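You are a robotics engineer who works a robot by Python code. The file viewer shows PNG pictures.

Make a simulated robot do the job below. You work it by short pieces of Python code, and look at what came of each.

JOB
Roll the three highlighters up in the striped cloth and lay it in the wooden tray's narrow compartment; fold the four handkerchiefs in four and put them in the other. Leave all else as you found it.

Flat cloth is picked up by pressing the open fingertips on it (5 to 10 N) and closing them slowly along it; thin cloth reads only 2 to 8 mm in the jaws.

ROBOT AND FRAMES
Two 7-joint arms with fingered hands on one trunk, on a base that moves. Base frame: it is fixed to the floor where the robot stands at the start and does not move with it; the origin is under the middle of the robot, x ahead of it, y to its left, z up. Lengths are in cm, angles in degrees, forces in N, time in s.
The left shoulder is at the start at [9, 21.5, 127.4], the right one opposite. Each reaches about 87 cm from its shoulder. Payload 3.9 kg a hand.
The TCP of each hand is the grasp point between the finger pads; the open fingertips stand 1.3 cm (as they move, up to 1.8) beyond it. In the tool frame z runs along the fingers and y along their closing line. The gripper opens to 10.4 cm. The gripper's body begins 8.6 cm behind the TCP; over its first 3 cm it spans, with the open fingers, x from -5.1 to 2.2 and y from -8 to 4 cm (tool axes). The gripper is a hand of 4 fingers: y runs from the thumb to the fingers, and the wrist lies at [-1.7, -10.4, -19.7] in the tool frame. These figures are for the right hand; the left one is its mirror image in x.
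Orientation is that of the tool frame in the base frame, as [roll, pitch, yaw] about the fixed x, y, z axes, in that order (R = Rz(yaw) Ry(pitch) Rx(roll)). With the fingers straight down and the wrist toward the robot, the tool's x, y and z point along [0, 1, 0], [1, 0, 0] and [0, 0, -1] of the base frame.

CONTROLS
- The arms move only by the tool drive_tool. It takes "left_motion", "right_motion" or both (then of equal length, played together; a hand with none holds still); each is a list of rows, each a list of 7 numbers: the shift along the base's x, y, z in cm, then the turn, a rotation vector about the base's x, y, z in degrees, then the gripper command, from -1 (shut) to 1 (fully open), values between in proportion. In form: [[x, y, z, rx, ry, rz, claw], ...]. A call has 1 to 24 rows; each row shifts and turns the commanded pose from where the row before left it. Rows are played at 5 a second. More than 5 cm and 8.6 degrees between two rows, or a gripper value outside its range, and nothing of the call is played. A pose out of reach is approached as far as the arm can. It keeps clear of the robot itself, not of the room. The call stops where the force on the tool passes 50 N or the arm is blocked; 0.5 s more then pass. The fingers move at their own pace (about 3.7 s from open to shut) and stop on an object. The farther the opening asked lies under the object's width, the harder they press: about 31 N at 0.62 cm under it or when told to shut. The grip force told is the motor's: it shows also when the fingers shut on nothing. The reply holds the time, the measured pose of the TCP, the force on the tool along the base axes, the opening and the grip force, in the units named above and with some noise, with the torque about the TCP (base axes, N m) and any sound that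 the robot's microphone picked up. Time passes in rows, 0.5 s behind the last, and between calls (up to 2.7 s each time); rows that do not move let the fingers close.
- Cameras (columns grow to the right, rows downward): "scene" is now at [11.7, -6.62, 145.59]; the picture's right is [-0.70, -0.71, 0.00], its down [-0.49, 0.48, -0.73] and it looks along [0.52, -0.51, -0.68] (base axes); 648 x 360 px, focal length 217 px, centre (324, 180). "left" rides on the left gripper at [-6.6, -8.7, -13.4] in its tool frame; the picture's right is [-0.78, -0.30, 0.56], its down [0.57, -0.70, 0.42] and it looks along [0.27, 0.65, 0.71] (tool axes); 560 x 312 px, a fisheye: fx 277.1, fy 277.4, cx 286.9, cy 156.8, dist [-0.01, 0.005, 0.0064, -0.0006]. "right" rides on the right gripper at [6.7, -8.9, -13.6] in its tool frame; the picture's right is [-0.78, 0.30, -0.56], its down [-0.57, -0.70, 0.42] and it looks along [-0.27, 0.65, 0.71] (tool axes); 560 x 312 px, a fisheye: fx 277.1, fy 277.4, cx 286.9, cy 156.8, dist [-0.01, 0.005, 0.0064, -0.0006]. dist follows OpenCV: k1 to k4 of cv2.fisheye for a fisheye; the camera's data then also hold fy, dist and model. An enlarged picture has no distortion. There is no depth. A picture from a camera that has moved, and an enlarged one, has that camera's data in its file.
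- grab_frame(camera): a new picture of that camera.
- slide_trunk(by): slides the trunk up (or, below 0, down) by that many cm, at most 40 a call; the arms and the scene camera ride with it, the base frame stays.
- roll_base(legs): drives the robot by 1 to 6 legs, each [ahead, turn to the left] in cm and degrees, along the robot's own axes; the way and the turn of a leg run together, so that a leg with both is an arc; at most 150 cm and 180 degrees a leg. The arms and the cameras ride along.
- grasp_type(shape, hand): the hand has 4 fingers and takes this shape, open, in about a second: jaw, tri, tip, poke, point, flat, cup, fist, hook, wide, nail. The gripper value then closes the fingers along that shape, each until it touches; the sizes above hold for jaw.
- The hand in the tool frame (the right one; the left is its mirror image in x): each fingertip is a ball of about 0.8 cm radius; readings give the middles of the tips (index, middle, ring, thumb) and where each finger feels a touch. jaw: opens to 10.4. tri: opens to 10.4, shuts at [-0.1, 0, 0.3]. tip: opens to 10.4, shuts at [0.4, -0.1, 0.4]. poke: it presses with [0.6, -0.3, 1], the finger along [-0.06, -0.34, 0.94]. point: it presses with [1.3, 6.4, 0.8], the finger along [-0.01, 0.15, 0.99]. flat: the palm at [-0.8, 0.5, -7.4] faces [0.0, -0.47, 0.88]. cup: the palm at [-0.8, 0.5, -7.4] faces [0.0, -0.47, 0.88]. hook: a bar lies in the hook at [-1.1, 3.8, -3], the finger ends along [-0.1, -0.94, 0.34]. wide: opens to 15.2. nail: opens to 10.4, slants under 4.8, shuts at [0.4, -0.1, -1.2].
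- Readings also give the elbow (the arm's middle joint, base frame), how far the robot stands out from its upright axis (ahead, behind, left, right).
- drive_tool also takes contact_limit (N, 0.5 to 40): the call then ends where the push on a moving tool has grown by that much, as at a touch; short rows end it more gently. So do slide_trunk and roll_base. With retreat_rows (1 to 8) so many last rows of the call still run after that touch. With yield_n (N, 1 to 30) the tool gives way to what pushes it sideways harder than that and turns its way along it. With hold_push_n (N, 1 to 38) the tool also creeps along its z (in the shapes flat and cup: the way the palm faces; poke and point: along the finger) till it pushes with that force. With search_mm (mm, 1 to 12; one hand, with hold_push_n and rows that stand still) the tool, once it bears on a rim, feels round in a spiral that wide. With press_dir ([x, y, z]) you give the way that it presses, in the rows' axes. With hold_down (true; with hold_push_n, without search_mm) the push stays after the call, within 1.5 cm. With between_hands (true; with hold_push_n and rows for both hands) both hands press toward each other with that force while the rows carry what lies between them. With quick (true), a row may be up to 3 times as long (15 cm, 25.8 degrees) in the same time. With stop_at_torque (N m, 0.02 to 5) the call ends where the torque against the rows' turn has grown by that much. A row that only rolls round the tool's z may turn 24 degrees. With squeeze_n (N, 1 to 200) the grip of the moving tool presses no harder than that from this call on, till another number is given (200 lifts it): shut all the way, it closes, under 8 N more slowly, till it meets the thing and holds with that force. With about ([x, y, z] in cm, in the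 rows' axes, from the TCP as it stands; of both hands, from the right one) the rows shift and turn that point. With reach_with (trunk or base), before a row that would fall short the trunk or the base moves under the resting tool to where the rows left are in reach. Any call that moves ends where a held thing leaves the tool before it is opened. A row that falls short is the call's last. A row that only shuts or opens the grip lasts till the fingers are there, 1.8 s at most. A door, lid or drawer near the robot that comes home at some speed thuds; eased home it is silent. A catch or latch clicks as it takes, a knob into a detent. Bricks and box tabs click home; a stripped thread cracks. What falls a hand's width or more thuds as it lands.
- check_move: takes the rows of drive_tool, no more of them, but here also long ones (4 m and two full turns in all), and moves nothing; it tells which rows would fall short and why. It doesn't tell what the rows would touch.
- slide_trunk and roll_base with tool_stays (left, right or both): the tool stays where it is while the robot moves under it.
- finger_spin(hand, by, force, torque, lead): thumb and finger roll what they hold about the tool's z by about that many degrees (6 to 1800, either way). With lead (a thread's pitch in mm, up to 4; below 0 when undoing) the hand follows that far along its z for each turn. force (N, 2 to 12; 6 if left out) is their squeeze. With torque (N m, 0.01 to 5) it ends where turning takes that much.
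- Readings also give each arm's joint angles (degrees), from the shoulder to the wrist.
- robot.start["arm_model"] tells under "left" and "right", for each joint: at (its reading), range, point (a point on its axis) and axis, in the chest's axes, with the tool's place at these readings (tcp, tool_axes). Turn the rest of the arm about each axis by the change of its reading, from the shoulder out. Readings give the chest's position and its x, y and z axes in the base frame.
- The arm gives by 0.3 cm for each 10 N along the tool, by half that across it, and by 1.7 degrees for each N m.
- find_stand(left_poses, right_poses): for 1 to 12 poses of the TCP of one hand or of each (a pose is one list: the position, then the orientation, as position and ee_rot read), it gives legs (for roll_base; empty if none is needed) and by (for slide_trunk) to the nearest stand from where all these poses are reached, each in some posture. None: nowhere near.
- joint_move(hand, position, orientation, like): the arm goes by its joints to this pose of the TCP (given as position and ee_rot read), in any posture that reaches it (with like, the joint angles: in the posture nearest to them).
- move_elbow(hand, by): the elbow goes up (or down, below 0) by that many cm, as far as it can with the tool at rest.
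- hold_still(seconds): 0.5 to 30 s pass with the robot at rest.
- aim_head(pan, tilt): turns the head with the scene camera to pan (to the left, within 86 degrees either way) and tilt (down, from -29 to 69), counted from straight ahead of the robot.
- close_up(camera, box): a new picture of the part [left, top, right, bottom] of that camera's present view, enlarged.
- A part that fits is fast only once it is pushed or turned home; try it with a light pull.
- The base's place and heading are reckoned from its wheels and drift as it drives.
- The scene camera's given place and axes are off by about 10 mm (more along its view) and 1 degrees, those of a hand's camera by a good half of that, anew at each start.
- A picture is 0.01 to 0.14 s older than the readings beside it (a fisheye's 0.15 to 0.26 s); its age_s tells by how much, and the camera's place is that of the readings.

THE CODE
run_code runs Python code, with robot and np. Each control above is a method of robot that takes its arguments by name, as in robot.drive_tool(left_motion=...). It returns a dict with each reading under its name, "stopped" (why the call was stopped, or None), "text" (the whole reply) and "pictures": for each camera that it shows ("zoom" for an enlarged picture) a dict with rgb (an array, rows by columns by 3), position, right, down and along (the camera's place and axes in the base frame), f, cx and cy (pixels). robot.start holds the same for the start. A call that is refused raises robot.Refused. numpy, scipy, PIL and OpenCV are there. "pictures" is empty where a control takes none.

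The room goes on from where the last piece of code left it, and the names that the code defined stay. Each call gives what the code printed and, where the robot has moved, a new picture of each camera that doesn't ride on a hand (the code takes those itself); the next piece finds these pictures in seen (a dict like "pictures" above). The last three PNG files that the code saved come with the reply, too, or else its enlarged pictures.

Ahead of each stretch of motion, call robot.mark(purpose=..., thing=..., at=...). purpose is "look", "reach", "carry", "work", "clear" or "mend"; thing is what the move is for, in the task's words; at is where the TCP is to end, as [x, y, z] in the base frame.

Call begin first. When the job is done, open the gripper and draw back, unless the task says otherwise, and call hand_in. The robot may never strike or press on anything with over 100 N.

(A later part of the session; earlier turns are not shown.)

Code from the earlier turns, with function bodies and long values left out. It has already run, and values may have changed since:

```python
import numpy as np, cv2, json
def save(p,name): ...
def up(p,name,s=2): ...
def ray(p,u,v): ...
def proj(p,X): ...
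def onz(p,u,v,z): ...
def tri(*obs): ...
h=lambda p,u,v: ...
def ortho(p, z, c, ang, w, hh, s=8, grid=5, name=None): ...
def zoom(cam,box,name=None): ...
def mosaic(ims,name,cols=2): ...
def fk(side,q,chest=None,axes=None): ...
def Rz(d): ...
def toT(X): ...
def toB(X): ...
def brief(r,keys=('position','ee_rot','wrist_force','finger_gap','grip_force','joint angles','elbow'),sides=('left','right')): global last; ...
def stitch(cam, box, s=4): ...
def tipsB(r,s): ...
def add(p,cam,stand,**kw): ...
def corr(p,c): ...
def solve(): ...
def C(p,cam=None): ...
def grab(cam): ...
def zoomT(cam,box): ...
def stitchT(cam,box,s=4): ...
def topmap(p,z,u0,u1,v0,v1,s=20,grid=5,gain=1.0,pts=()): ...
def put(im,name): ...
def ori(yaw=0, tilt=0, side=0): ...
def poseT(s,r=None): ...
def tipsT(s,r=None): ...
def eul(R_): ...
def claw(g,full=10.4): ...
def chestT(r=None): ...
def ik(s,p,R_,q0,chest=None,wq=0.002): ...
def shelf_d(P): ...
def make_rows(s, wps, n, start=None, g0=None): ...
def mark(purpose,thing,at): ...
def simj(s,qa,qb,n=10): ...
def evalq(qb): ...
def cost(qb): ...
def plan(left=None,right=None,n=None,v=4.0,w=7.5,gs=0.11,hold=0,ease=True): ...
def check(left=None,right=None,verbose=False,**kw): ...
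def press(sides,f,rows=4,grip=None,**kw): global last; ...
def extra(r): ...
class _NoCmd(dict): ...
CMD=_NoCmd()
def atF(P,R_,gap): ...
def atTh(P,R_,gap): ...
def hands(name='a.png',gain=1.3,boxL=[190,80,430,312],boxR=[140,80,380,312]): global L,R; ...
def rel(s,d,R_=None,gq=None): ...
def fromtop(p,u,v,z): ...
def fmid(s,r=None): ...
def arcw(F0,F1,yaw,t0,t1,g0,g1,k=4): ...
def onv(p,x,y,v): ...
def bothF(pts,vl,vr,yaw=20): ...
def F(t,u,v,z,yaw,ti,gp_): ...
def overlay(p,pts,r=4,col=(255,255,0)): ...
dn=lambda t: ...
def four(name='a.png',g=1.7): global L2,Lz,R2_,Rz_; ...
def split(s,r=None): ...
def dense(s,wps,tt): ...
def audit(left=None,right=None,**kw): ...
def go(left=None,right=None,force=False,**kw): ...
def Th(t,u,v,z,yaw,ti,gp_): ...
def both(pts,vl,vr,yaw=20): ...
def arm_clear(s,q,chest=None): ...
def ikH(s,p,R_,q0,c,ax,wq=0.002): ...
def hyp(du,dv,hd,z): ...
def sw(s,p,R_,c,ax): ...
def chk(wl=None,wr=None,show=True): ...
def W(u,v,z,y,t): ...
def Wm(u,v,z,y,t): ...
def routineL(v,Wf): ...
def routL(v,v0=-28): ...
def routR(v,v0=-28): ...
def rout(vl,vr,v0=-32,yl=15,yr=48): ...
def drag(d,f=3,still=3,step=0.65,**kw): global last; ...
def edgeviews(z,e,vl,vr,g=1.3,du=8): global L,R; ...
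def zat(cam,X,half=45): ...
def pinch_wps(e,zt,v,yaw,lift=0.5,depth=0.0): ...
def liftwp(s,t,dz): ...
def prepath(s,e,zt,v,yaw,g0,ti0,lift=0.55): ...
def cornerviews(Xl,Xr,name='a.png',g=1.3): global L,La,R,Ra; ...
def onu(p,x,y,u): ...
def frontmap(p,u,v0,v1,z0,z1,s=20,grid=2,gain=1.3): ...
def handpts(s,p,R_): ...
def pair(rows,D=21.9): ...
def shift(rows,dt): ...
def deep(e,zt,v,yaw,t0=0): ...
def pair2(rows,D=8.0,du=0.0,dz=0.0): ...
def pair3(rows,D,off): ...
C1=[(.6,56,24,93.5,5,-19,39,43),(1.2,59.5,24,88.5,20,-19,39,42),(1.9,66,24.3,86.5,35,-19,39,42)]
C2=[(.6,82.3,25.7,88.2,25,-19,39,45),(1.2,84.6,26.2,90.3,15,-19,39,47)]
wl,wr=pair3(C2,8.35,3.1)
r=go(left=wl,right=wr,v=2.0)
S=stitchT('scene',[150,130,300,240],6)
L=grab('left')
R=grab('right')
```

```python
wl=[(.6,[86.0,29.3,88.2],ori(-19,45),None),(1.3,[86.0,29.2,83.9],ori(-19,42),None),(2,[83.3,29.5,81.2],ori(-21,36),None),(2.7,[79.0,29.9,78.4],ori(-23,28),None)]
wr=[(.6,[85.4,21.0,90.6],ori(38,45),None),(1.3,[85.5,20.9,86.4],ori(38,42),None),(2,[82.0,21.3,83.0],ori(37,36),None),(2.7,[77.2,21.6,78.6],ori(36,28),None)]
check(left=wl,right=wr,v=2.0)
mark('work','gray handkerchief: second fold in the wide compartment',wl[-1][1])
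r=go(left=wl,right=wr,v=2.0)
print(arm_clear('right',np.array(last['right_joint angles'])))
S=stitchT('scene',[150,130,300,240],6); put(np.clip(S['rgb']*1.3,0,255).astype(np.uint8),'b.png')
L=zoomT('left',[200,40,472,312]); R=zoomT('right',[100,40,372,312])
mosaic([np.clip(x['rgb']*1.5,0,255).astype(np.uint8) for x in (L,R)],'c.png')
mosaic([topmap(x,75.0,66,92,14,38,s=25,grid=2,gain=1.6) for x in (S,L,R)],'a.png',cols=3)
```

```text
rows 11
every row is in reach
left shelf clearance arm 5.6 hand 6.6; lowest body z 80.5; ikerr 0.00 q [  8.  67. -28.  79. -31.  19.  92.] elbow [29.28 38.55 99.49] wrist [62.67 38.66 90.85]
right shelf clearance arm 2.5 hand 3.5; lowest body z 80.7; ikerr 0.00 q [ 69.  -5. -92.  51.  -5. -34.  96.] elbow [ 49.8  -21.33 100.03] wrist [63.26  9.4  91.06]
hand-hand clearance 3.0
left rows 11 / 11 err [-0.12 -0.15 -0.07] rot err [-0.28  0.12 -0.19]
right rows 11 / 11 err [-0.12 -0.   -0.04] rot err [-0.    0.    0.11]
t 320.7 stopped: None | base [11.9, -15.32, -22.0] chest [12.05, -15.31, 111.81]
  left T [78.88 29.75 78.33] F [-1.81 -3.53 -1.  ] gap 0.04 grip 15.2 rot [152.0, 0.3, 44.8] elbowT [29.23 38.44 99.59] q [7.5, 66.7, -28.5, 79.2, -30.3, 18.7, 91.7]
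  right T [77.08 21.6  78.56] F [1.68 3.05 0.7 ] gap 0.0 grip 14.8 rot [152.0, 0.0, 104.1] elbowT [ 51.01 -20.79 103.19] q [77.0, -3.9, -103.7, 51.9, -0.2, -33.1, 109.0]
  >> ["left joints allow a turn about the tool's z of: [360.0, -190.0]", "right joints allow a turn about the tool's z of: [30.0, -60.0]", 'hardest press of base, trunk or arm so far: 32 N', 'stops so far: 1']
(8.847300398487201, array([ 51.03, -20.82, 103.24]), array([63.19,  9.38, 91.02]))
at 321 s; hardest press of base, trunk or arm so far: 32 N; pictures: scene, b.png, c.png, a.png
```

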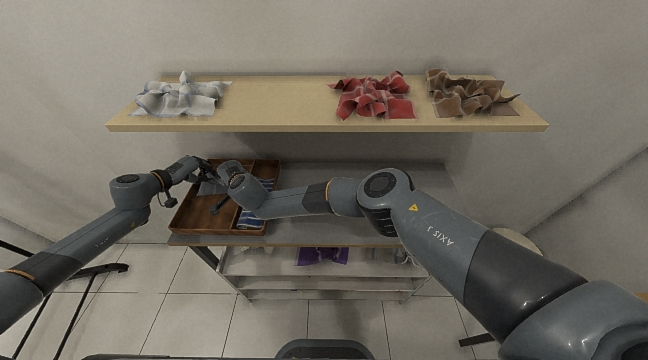

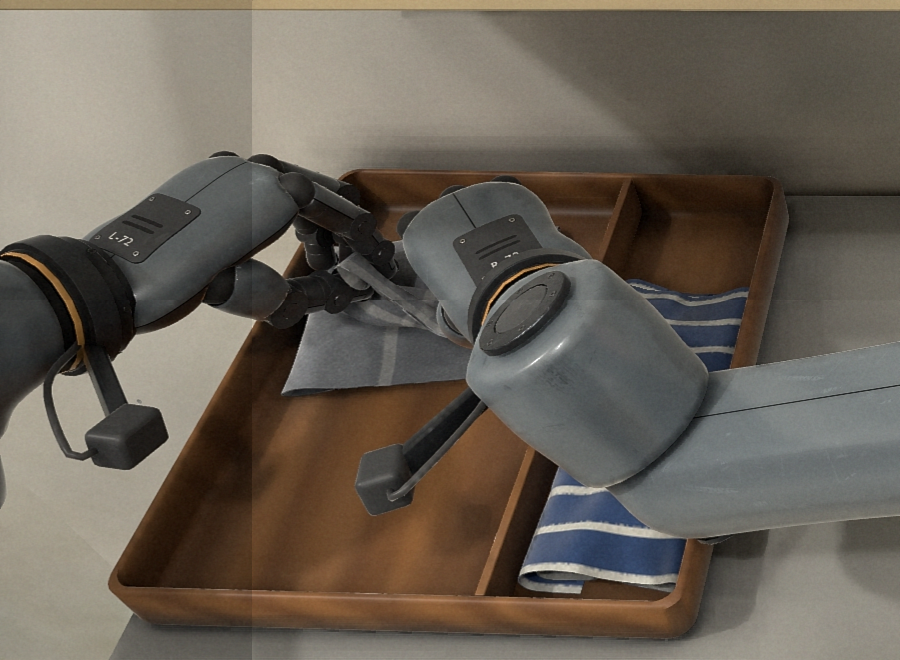

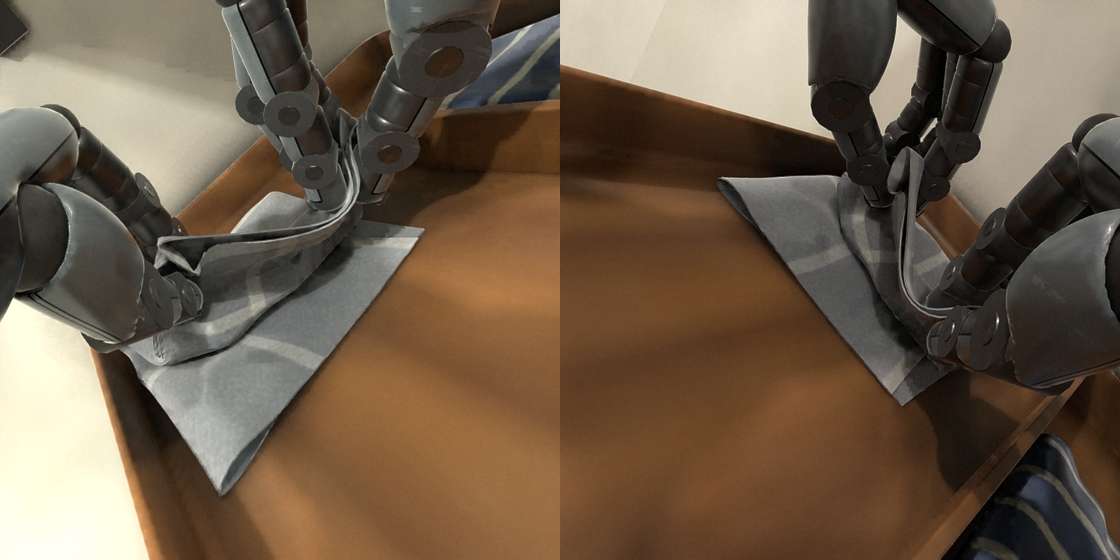

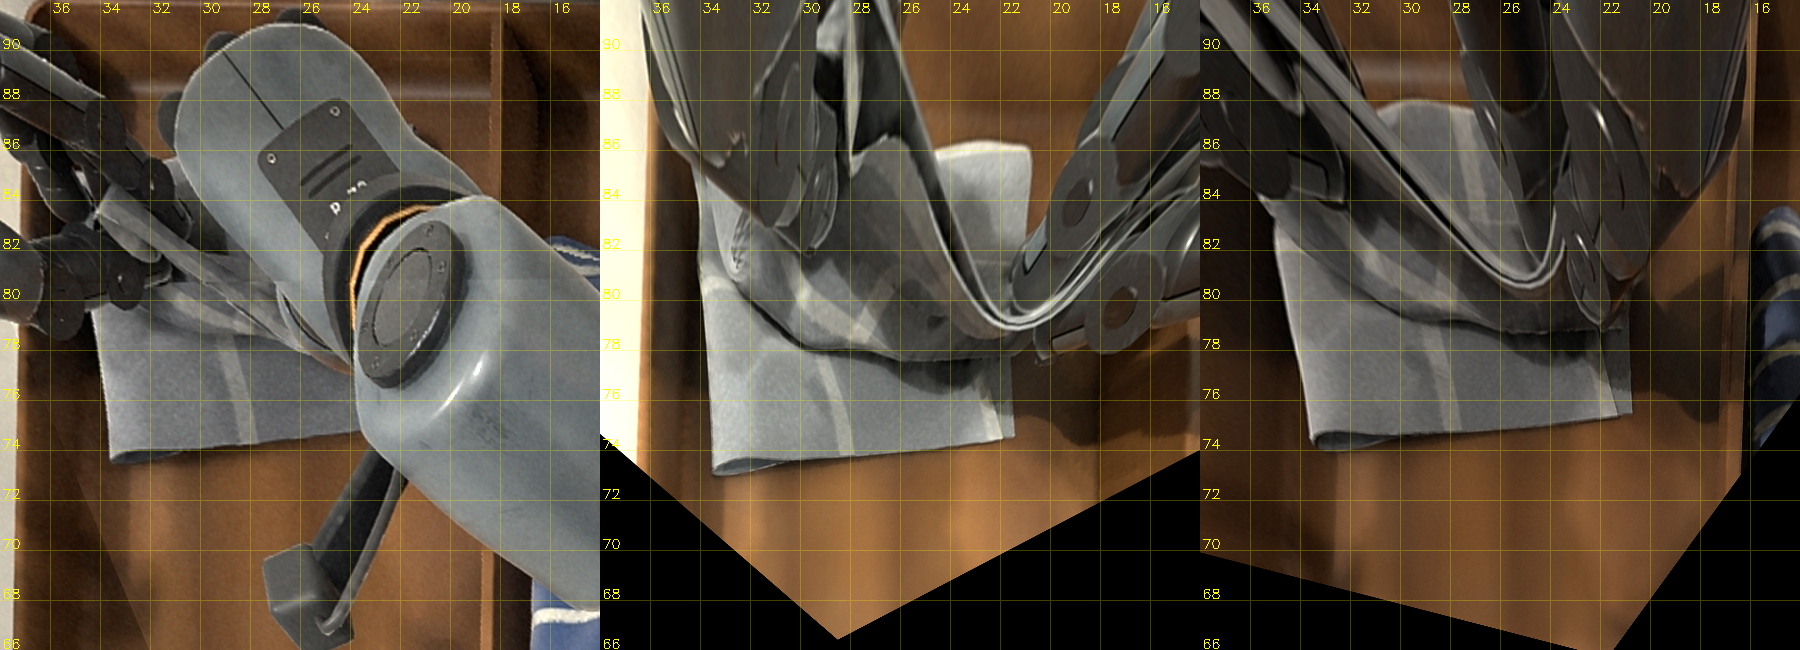

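```python
L=zat('left',[84.5,23,76],32); R=zat('right',[84.5,27,76],32)
mosaic([np.clip(x['rgb']*1.6,0,255).astype(np.uint8) for x in (L,R)],'a.png')
mosaic([topmap(x,76.5,78,90,18,34,s=40,grid=1,gain=1.6) for x in (L,R)],'b.png'); print(L['position'],R['position'])
```

```text
[62.24 30.45 86.81] [62.15 18.8  86.37]
at 321 s; hardest press of base, trunk or arm so far: 32 N; pictures: a.png, b.png
```

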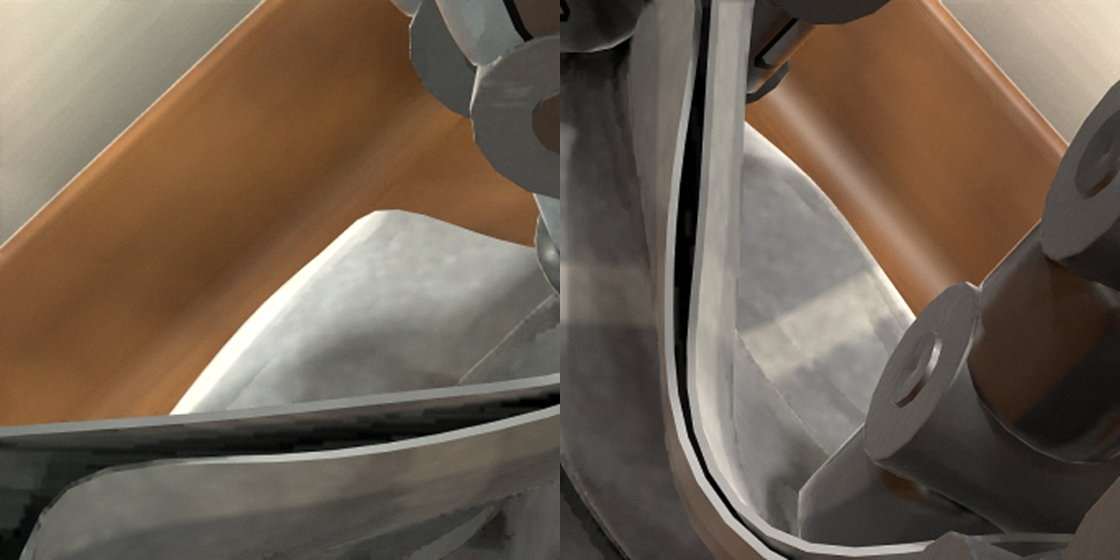

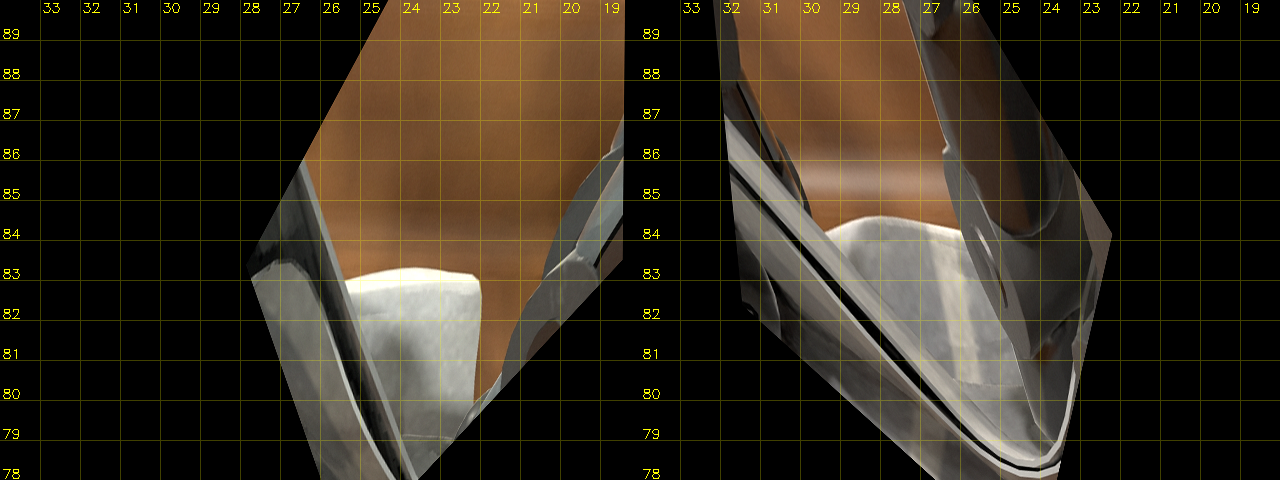

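```python
wl=[(.7,[82.5,29.6,81.6],ori(-21,34),None),(1.4,[85.9,29.4,82.8],ori(-20,38),None),(2.1,[85.9,29.5,80.4],ori(-21,36),None),(2.8,[82.8,29.7,79.2],ori(-22,32),None),(3.5,[79.3,29.8,78.0],ori(-23,28),None)]
wr=[(.7,[81.6,21.7,83.4],ori(37,34),None),(1.4,[86.0,21.5,85.4],ori(37,38),None),(2.1,[86.2,21.5,82.3],ori(37,36),None),(2.8,[82.2,21.7,80.2],ori(36,32),None),(3.5,[77.6,21.9,78.3],ori(36,28),None)]
check(left=wl,right=wr,v=2.0)
mark('work','gray handkerchief: second fold in the wide compartment',wl[-1][1])
r=go(left=wl,right=wr,v=2.0)
print(arm_clear('right',np.array(last['right_joint angles'])))
L=zoomT('left',[200,40,472,312]); R=zoomT('right',[100,40,372,312])
mosaic([np.clip(x['rgb']*1.5,0,255).astype(np.uint8) for x in (L,R)],'c.png')
mosaic([topmap(x,76.5,68,92,14,38,s=25,grid=2,gain=1.6) for x in (L,R)],'a.png')
```

```text
rows 14
right hand would fall short: row 8 (row 8: the arm would meet the robot's body; short by 1.4 cm and 1.0 degrees; another posture of the arm reaches the last pose; with reach_with the robot looks for a place from which the rows are in reach)
left shelf clearance arm 8.2 hand 9.3; lowest body z 80.1; ikerr 0.00 q [  8.  66. -29.  78. -31.  19.  91.] elbow [29.62 38.27 99.25] wrist [62.97 38.56 90.45]
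right shelf clearance arm 4.6 hand 6.7; lowest body z 80.4; ikerr 0.21 q [ 102.  -15. -145.   50.   11.  -25.  156.] elbow [ 49.4  -14.22 111.75] wrist [63.66  9.7  90.75]
hand-hand clearance 2.6
AUDIT: ["right hand would fall short: row 8 (row 8: the arm would meet the robot's body; short by 1.4 cm and 1.0 degrees; another posture of the arm reaches the last pose; with reach_with the robot looks for a place from which the rows are in reach)\nleft fingertips at the last pose, as now bent (base frame): [[85.0, -3.3, 78.2], [86.2, -1.8, 78.1], [87.1, 0.0, 78.3], [84.5, -1.9, 77.7]]\nright fingertips at the last pose, as now bent (base frame): [[80.6, -8.1, 78.1], [81.0, -9.8, 78.1], [81.0, -11.7, 78.3], [79.6, -9.0, 77.6]]"]
Traceback (most recent call last):
  File "code166", line 5, in <module>
    r=go(left=wl,right=wr,v=2.0)
  File "code74", line 26, in go
    if not force: raise RuntimeError('move not made')
                  ^^^^^^^^^^^^^^^^^^^^^^^^^^^^^^^^^^^
RuntimeError: move not made
at 321 s; hardest press of base, trunk or arm so far: 32 N; pictures: scene
```

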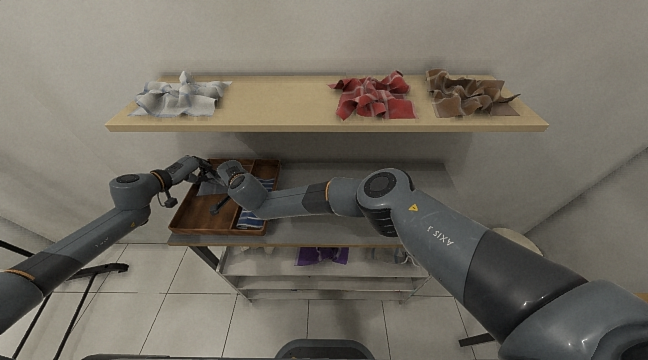

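```python
for yr,ti,du in ((44,36,0),(48,36,0),(44,42,0),(44,36,-.5),(40,44,-.3)):
    wl=[(.7,[82.5,29.6,81.6],ori(-20,34),None),(1.4,[85.9+du,29.4,82.8],ori(yr-56,ti+2),None),(2.1,[85.9+du,29.5,80.4],ori(yr-56,ti),None),(2.8,[82.8,29.7,79.2],ori(-20,32),None),(3.5,[79.3,29.8,78.0],ori(-23,28),None)]
    wr=[(.7,[81.6,21.7,83.4],ori(39,34),None),(1.4,[86.0+du,21.5,85.4],ori(yr,ti+2),None),(2.1,[86.2+du,21.5,82.3],ori(yr,ti),None),(2.8,[82.2,21.7,80.2],ori(39,32),None),(3.5,[77.6,21.9,78.3],ori(36,28),None)]
    print(yr,ti,du,[m[:110] for m in audit(wl,wr,v=2.0)])
```

```text
44 36 0 ['right hand would fall short: row 7, 8 (row 7: the arm is stretched; short by 1.0 cm and 1.0 degrees; another p']
48 36 0 ['right hand would fall short: row 6, 7, 8 (row 6: the arm is stretched; short by 0.5 cm and 1.0 degrees; anothe']
44 42 0 ['right hand would fall short: row 7, 8 (row 7: joint 7 at its end (1 is at the shoulder); short by 1.0 cm and 2']
44 36 -0.5 ['right hand would fall short: row 6, 7, 9, 10, 11, 12 (row 6: the arm is stretched; short by 0.5 cm and 1.0 deg']
40 44 -0.3 ['right hand would fall short: row 7, 8 (row 7: joint 7 at its end (1 is at the shoulder); short by 0.5 cm and 0']
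at 321 s; hardest press of base, trunk or arm so far: 32 N; pictures: scene
```

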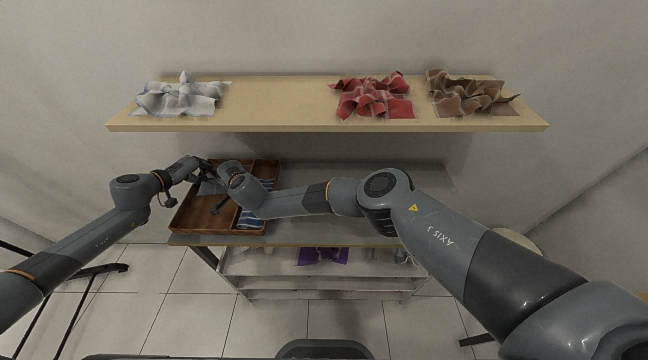

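```python
mark('work','gray handkerchief: second fold (stand closer)',poseT('left')[0])
r=robot.roll_base(legs=[[4,0]],tool_stays='both'); brief(r); CMD.clear(); extra(r)
wl=[(.7,[82.5,29.6,81.6],ori(-21,34),None),(1.4,[85.9,29.4,82.8],ori(-20,38),None),(2.1,[85.9,29.5,80.4],ori(-21,36),None),(2.8,[82.8,29.7,79.2],ori(-22,32),None),(3.5,[79.3,29.8,78.0],ori(-23,28),None)]
wr=[(.7,[81.6,21.7,83.4],ori(37,34),None),(1.4,[86.0,21.5,85.4],ori(37,38),None),(2.1,[86.2,21.5,82.3],ori(37,36),None),(2.8,[82.2,21.7,80.2],ori(36,32),None),(3.5,[77.6,21.9,78.3],ori(36,28),None)]
check(left=wl,right=wr,v=2.0)
r=go(left=wl,right=wr,v=2.0)
print(arm_clear('right',np.array(last['right_joint angles'])))
L=zoomT('left',[200,40,472,312]); R=zoomT('right',[100,40,372,312])
mosaic([np.clip(x['rgb']*1.5,0,255).astype(np.uint8) for x in (L,R)],'c.png')
mosaic([topmap(x,76.5,68,92,14,38,s=25,grid=2,gain=1.6) for x in (L,R)],'a.png')
```

```text
t 322.2 stopped: None | base [15.55, -17.06, -21.9] chest [15.68, -16.71, 111.8]
  left T [78.73 29.87 78.39] F [-1.66 -3.91 -0.7 ] gap 0.04 grip 15.4 rot [152.0, 0.2, 44.9] elbowT [ 29.32  39.25 100.19] q [-3.3, 68.7, -21.5, 87.3, -29.3, 17.0, 89.5]
  right T [77.04 21.69 78.69] F [1.55 3.11 0.6 ] gap 0.0 grip 14.5 rot [151.9, 0.1, 104.1] elbowT [ 55.57 -22.21 103.19] q [76.2, -0.9, -102.6, 62.8, -1.4, -41.1, 108.0]
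  >> ['hardest press of base, trunk or arm so far: 32 N', 'stops so far: 1']
rows 14
every row is in reach
left shelf clearance arm 8.2 hand 9.3; lowest body z 80.1; ikerr 0.00 q [ -2.  68. -23.  86. -30.  17.  89.] elbow [29.76 39.1  99.79] wrist [62.97 38.56 90.45]
right shelf clearance arm 3.4 hand 6.7; lowest body z 80.4; ikerr 0.00 q [  76.   -2. -102.   60.   -2.  -40.  108.] elbow [ 55.16 -21.77 102.81] wrist [63.66  9.7  90.76]
hand-hand clearance 2.6
left rows 14 / 14 err [ 0.02 -0.08 -0.12] rot err [ 0.22  0.01 -0.29]
right rows 14 / 14 err [ 0.05  0.01 -0.08] rot err [0.16 0.12 0.11]
t 325.5 stopped: None | base [15.55, -17.06, -21.9] chest [15.73, -16.75, 111.79]
  left T [79.32 29.72 77.88] F [-0.94 -2.21 -0.2 ] gap 0.07 grip 7.4 rot [152.1, -0.2, 44.7] elbowT [29.81 39.12 99.89] q [-1.6, 68.1, -23.1, 86.1, -28.6, 16.9, 88.2]
  right T [77.65 21.91 78.22] F [1.24 1.47 0.2 ] gap 0.0 grip 14.9 rot [152.0, -0.2, 104.1] elbowT [ 55.21 -21.79 102.61] q [75.2, -2.1, -102.0, 59.9, -2.0, -39.6, 107.7]
  >> ["left joints allow a turn about the tool's z of: [300.0, -180.0]", "right joints allow a turn about the tool's z of: [30.0, -70.0]", 'hardest press of base, trunk or arm so far: 32 N', 'stops so far: 1']
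(6.950819701175796, array([ 55.16, -21.78, 102.63]), array([63.71,  9.72, 90.7 ]))
at 326 s; hardest press of base, trunk or arm so far: 32 N; pictures: scene, c.png, a.png
```

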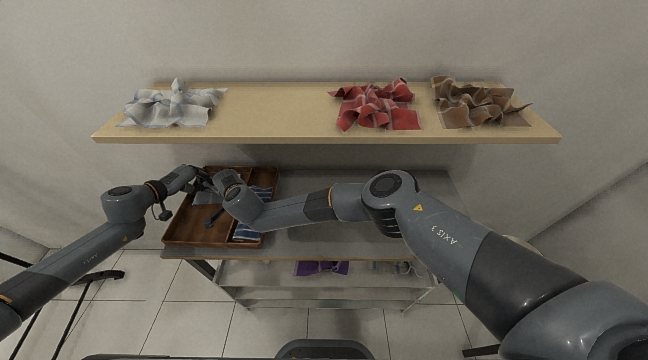

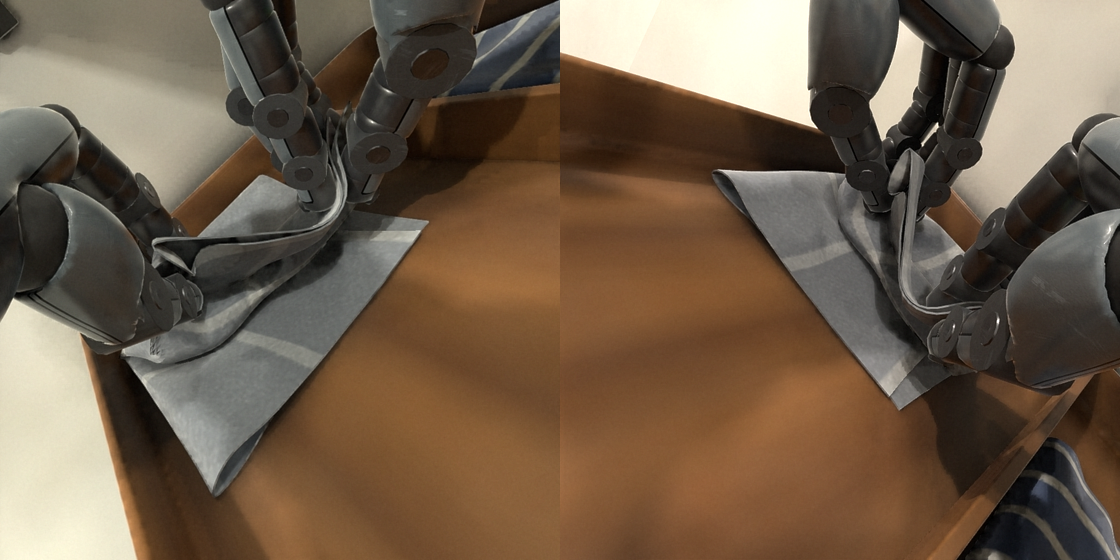

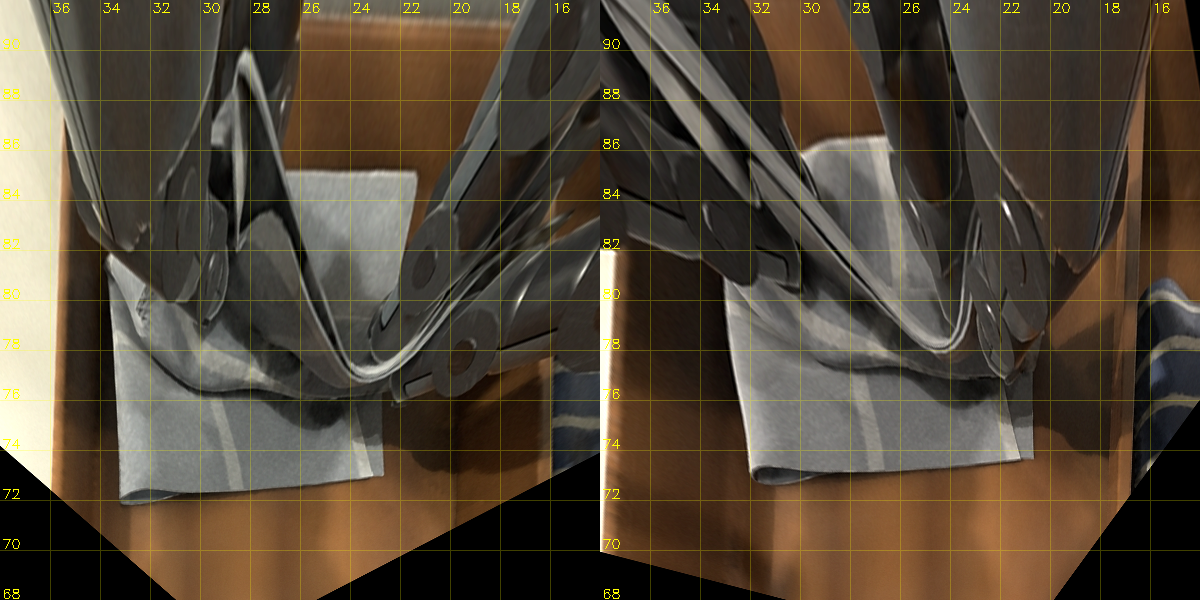

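```python
wl=[(1,[78.9,29.7,78.0],ori(-23,27),claw(2.0)),(1.7,[76.6,29.9,78.5],ori(-23,27),claw(3.0)),(2.4,[73,30.5,80.2],ori(-23,27),claw(3.2)),(3.2,[68,32.5,85],ori(-22,27),claw(3.2))]
wr=[(1,[77.3,21.9,78.2],ori(36,27),claw(2.0)),(1.7,[75.2,21.6,78.7],ori(36,27),claw(3.0)),(2.4,[72,20,80.6],ori(35,27),claw(3.2)),(3.2,[67,13,85.5],ori(30,27),claw(3.2))]
check(left=wl,right=wr,v=2.6)
mark('clear','gray handkerchief',wl[-1][1])
r=go(left=wl,right=wr,v=2.6)
S=stitchT('scene',[150,140,300,255],6); put(np.clip(S['rgb']*1.3,0,255).astype(np.uint8),'b.png')
L=zat('left',[79,27,75],75); R=zat('right',[79,27,75],75)
mosaic([np.clip(x['rgb']*1.5,0,255).astype(np.uint8) for x in (L,R)],'c.png')
mosaic([topmap(x,75.5,66,92,14,38,s=25,grid=2,gain=1.6) for x in (S,L,R)],'a.png',cols=3)
```

```text
rows 12
every row is in reach
left shelf clearance arm 10.1 hand 9.3; lowest body z 80.0; ikerr 0.00 q [-42.  75.  12. 107. -27.  19.  91.] elbow [ 18.47  40.   107.  ] wrist [51.73 40.89 97.77]
right shelf clearance arm 4.9 hand 8.8; lowest body z 80.3; ikerr 0.00 q [ 78.  18. -99. 107.   1. -71. 105.] elbow [ 58.09 -30.89 106.23] wrist [52.05  2.43 98.28]
hand-hand clearance 2.4
left rows 12 / 12 err [0.04 0.07 0.09] rot err [-0.09  0.04  0.21]
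right rows 12 / 12 err [ 0.04 -0.07  0.01] rot err [-0.31 -0.06  0.21]
t 328.4 stopped: None | base [15.55, -17.06, -22.0] chest [15.76, -16.75, 111.87]
  left T [68.04 32.57 85.09] F [-0.43 -0.28  0.3 ] gap 3.0 grip 0.1 rot [153.0, 0.1, 46.2] elbowT [ 18.55  40.06 107.38] q [-42.4, 75.2, 11.6, 107.6, -25.0, 18.0, 89.6]
  right T [67.04 12.93 85.51] F [0.48 0.41 0.1 ] gap 3.22 grip 0.1 rot [153.1, 0.3, 98.2] elbowT [ 58.04 -31.01 106.19] q [77.4, 18.0, -98.7, 106.6, 1.5, -71.3, 104.5]
  >> ["left joints allow a turn about the tool's z of: [300.0, -160.0]", "right joints allow a turn about the tool's z of: [80.0, -150.0]", 'hardest press of base, trunk or arm so far: 32 N', 'stops so far: 1']
at 328 s; hardest press of base, trunk or arm so far: 32 N; pictures: scene, b.png, c.png, a.png
```

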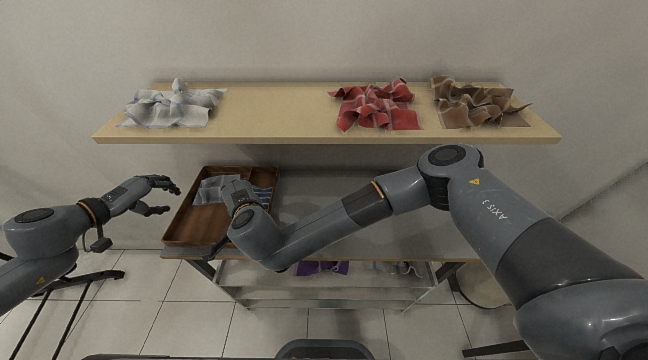

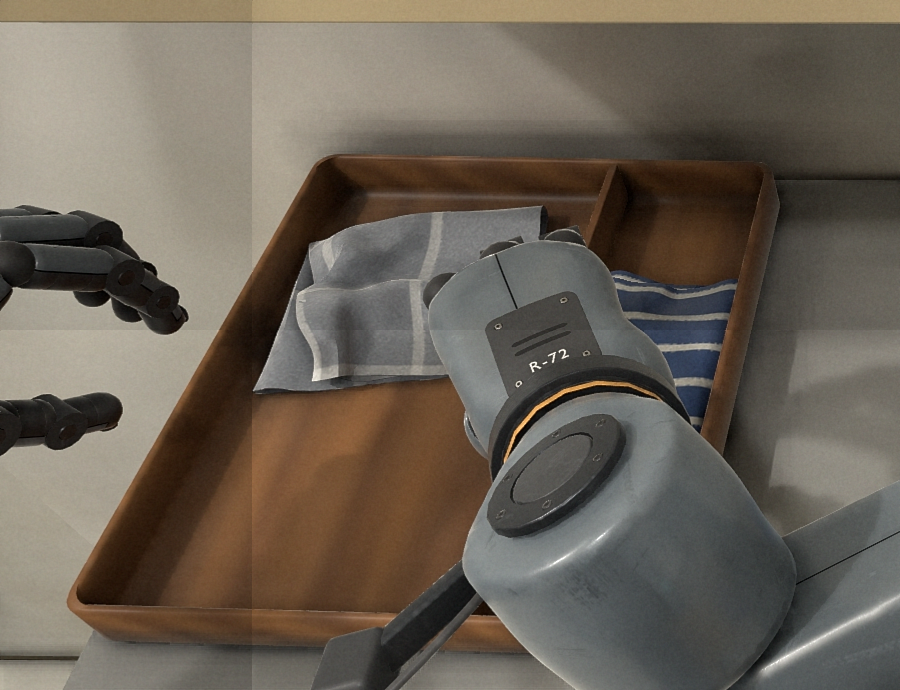

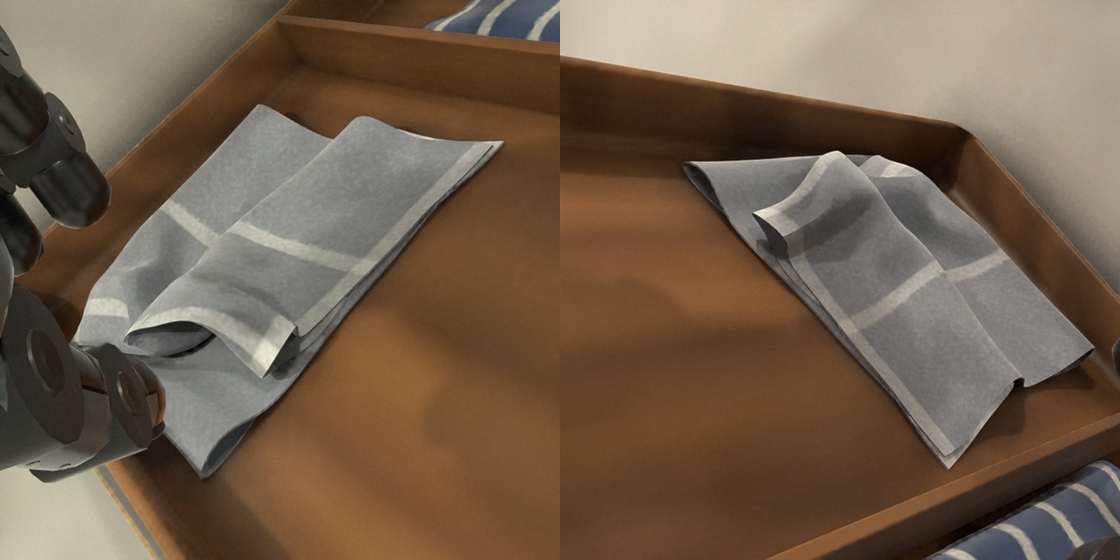

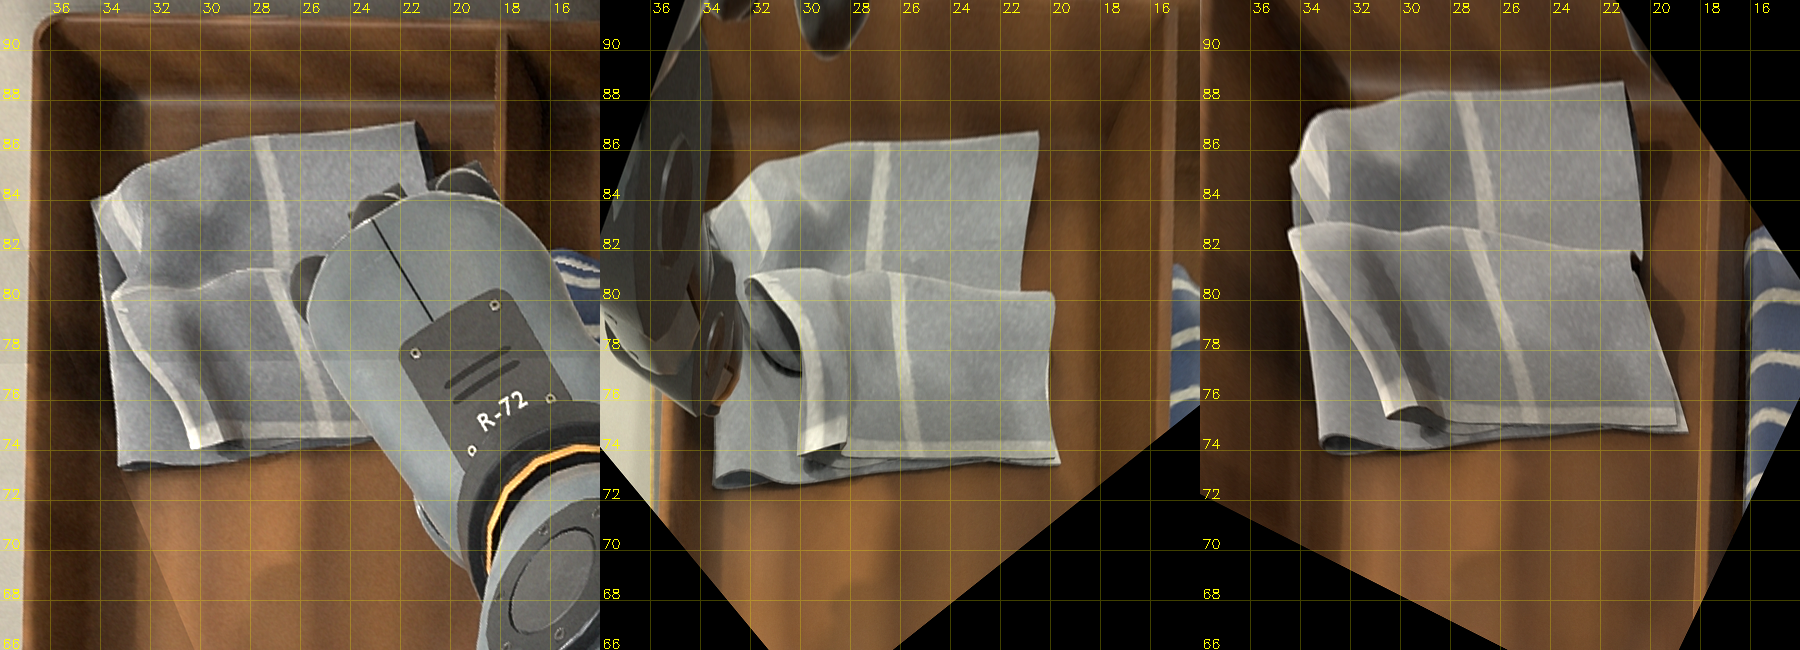

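```python
wl=[F(1,74.5,29.3,81,-33,8,3.0),F(2,76.4,28.2,77.3,-38,-7,3.0)]
wr=[(2,[62,2,88],ori(24,27),None)]
check(left=wl,right=wr)
mark('work','gray handkerchief: smooth the upper half',wl[-1][1])
r=go(left=wl,right=wr,v=3)
print(tipsT('left'),arm_clear('left',np.array(last['left_joint angles'])))
r=drag({'left':[-1.2,2.1]},f=1.5,still=5,step=0.6)
S=stitchT('scene',[150,140,300,255],6); put(np.clip(S['rgb']*1.3,0,255).astype(np.uint8),'b.png')
R=zat('right',[79,27,75],60)
mosaic([topmap(x,75.5,66,92,14,38,s=25,grid=2,gain=1.6) for x in (S,R)]+[np.clip(R['rgb']*1.5,0,255).astype(np.uint8)],'a.png',cols=3)
```

```text
rows 7
every row is in reach
left shelf clearance arm 1.8 hand 2.1; lowest body z 83.6; ikerr 0.00 q [ 28.  83. -47.  81. -68.  46. 132.] elbow [ 36.92  40.36 108.89] wrist [69.36 35.84 98.79]
right shelf clearance arm 4.9 hand 7.9; lowest body z 87.5; ikerr 0.00 q [  74.   34. -102.  132.   -4.  -86.  107.] elbow [ 57.2  -39.24 107.03] wrist [ 46.03  -6.95 100.78]
hand-hand clearance 13.5
left rows 7 / 7 err [-0.04  0.01 -0.05] rot err [-0.22  0.04  0.11]
right rows 7 / 7 err [-0.07 -0.02  0.05] rot err [-0.04  0.09 -0.19]
t 330.3 stopped: None | base [15.55, -17.06, -21.9] chest [15.74, -16.76, 111.82]
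  left T [74.56 29.62 77.96] F [-0.65 -0.26  0.2 ] gap 2.89 grip 0.1 rot [-173.1, 0.2, 30.1] elbowT [ 37.18  40.36 109.81] q [31.3, 84.8, -53.0, 81.7, -64.4, 44.0, 131.1]
  right T [61.93  1.98 88.05] F [ 0.11  0.26 -0.3 ] gap 3.22 grip 0.0 rot [153.1, 0.0, 91.8] elbowT [ 57.24 -39.11 107.21] q [74.7, 34.0, -101.9, 131.7, -3.5, -86.4, 107.6]
  >> ["left joints allow a turn about the tool's z of: [320.0, -20.0]", "right joints allow a turn about the tool's z of: [40.0, -180.0]", 'hardest press of base, trunk or arm so far: 32 N', 'stops so far: 1']
[[75.74 27.53 77.33]
 [77.02 29.15 77.31]
 [78.25 30.74 77.67]
 [72.75 31.08 77.88]] (2.079482056561673, array([ 37.18,  40.37, 109.84]), array([69.32, 35.97, 98.75]))
t 332.8 stopped: None | base [15.54, -17.06, -21.9] chest [15.74, -16.76, 111.81]
  left T [73.39 31.7  77.35] F [-0.37 -0.69 -0.3 ] gap 2.89 grip 0.0 rot [-173.1, 0.2, 30.0] elbowT [ 36.07  40.68 110.02] q [27.6, 86.3, -51.7, 81.2, -60.7, 43.3, 126.2]
  >> ['hardest press of base, trunk or arm so far: 32 N', 'stops so far: 1']
  tips left [[74.56, 29.61, 76.72], [75.85, 31.22, 76.7], [77.08, 32.81, 77.06], [71.58, 33.16, 77.27]]
at 333 s; hardest press of base, trunk or arm so far: 32 N; pictures: scene, b.png, a.png
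```

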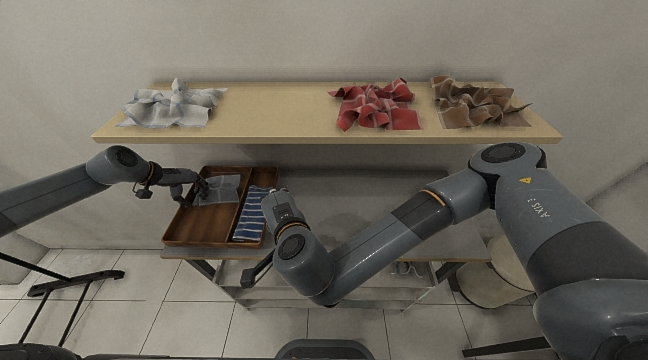

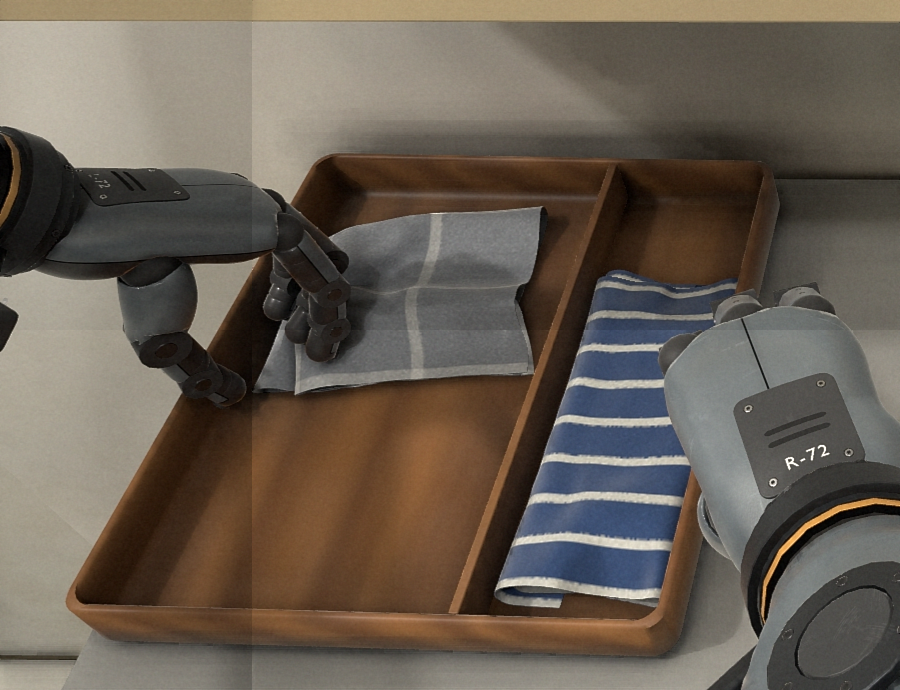

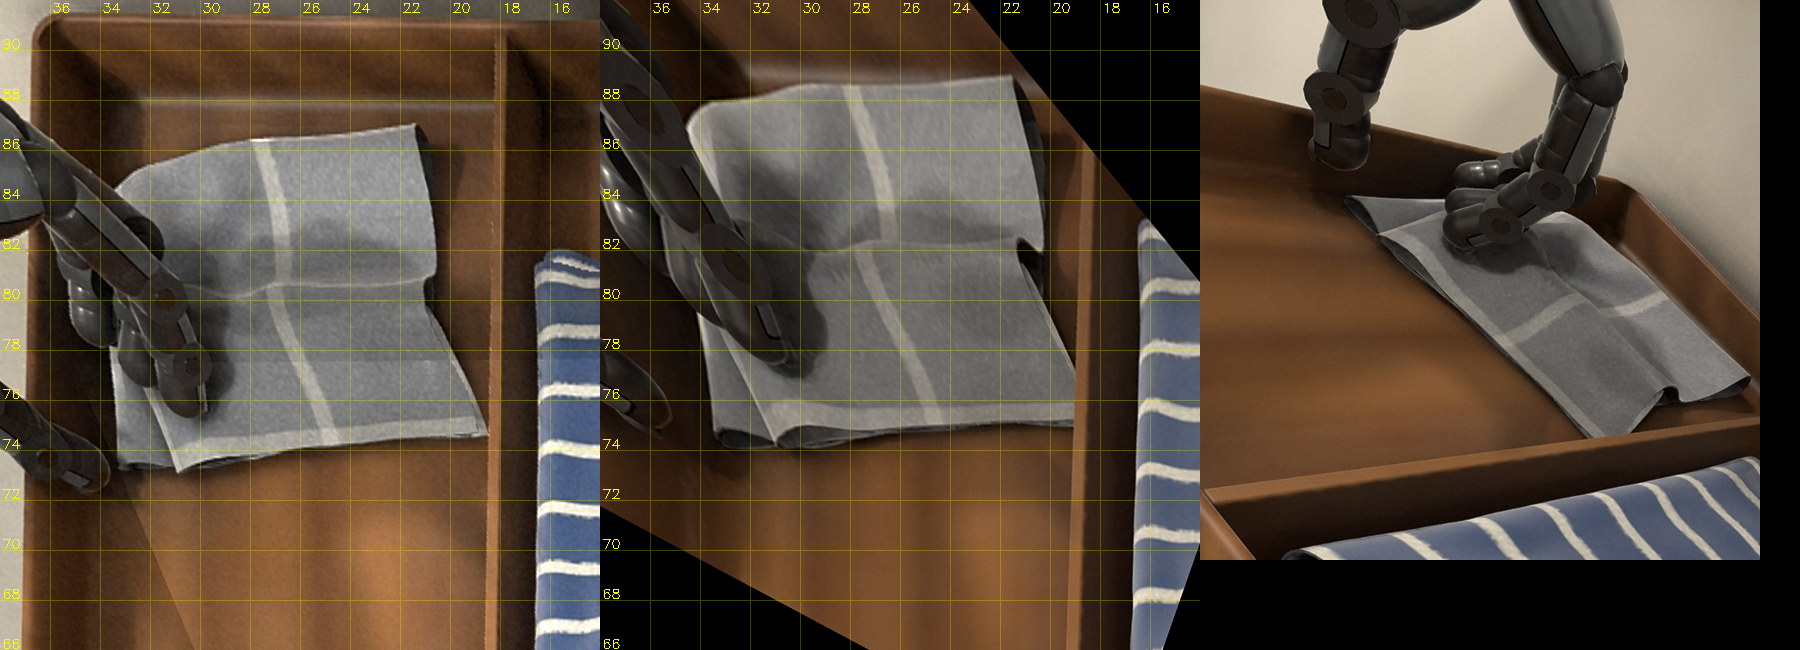

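```python
wl=[F(.4,75.6,29.5,78.0,-32,-4,4.2),F(1,76.3,26.2,77.6,-18,1,7.2),F(1.3,76.3,26.0,76.7,-18,1,7.5)]
check(left=wl)
mark('work','gray handkerchief: smooth the upper half',wl[-1][1])
r=go(left=wl,v=2,gs=0.12)
print(tipsT('left'),arm_clear('left',np.array(last['left_joint angles'])))
r=drag({'left':[-0.3,2.5]},f=2.5,still=4,step=0.55)
S=stitchT('scene',[150,140,300,255],6); put(np.clip(S['rgb']*1.3,0,255).astype(np.uint8),'b.png')
R=zat('right',[79,27,75],60); L=zat('left',[77,24,75],70)
mosaic([topmap(x,75.3,66,92,14,38,s=25,grid=2,gain=1.6) for x in (S,L)]+[np.clip(R['rgb']*1.5,0,255).astype(np.uint8)],'a.png',cols=3)
```

```text
rows 9
every row is in reach
left shelf clearance arm 1.9 hand 2.3; lowest body z 82.0; ikerr 0.00 q [ 26.  95. -57.  99. -76.  20. 164.] elbow [ 33.82  41.21 113.56] wrist [62.18 32.36 96.52]
left rows 9 / 9 err [-0.   -0.01  0.  ] rot err [ 0.29 -0.09  0.01]
t 334.9 stopped: None | base [15.54, -17.06, -21.9] chest [15.76, -16.76, 111.81]
  left T [71.92 27.41 77.05] F [-0.83 -0.34  0.1 ] gap 7.66 grip 0.0 rot [179.0, -0.3, 50.0] elbowT [ 33.83  41.17 113.7 ] q [26.6, 95.2, -57.3, 98.9, -77.3, 20.1, 164.8]
  >> ["left joints allow a turn about the tool's z of: [0.0, 0.0]", 'hardest press of base, trunk or arm so far: 32 N', 'stops so far: 1']
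[[75.85 24.99 76.77]
 [76.57 27.08 76.71]
 [77.3  29.06 77.09]
 [67.54 28.87 76.67]] (6.344734555942088, array([ 33.88,  41.2 , 113.67]), array([62.11, 32.21, 96.49]))
t 337.3 stopped: None | base [15.54, -17.06, -21.9] chest [15.74, -16.77, 111.81]
  left T [71.62 29.88 76.03] F [-0.2  -0.84  0.2 ] gap 7.66 grip 0.1 rot [179.0, -0.3, 50.0] elbowT [ 33.12  41.33 113.1 ] q [21.4, 94.8, -54.9, 95.8, -67.5, 18.8, 152.8]
  >> ['hardest press of base, trunk or arm so far: 32 N', 'stops so far: 1']
  tips left [[75.55, 27.46, 75.75], [76.27, 29.55, 75.69], [77.0, 31.53, 76.07], [67.24, 31.34, 75.65]]
at 337 s; hardest press of base, trunk or arm so far: 32 N; pictures: scene, b.png, a.png
```

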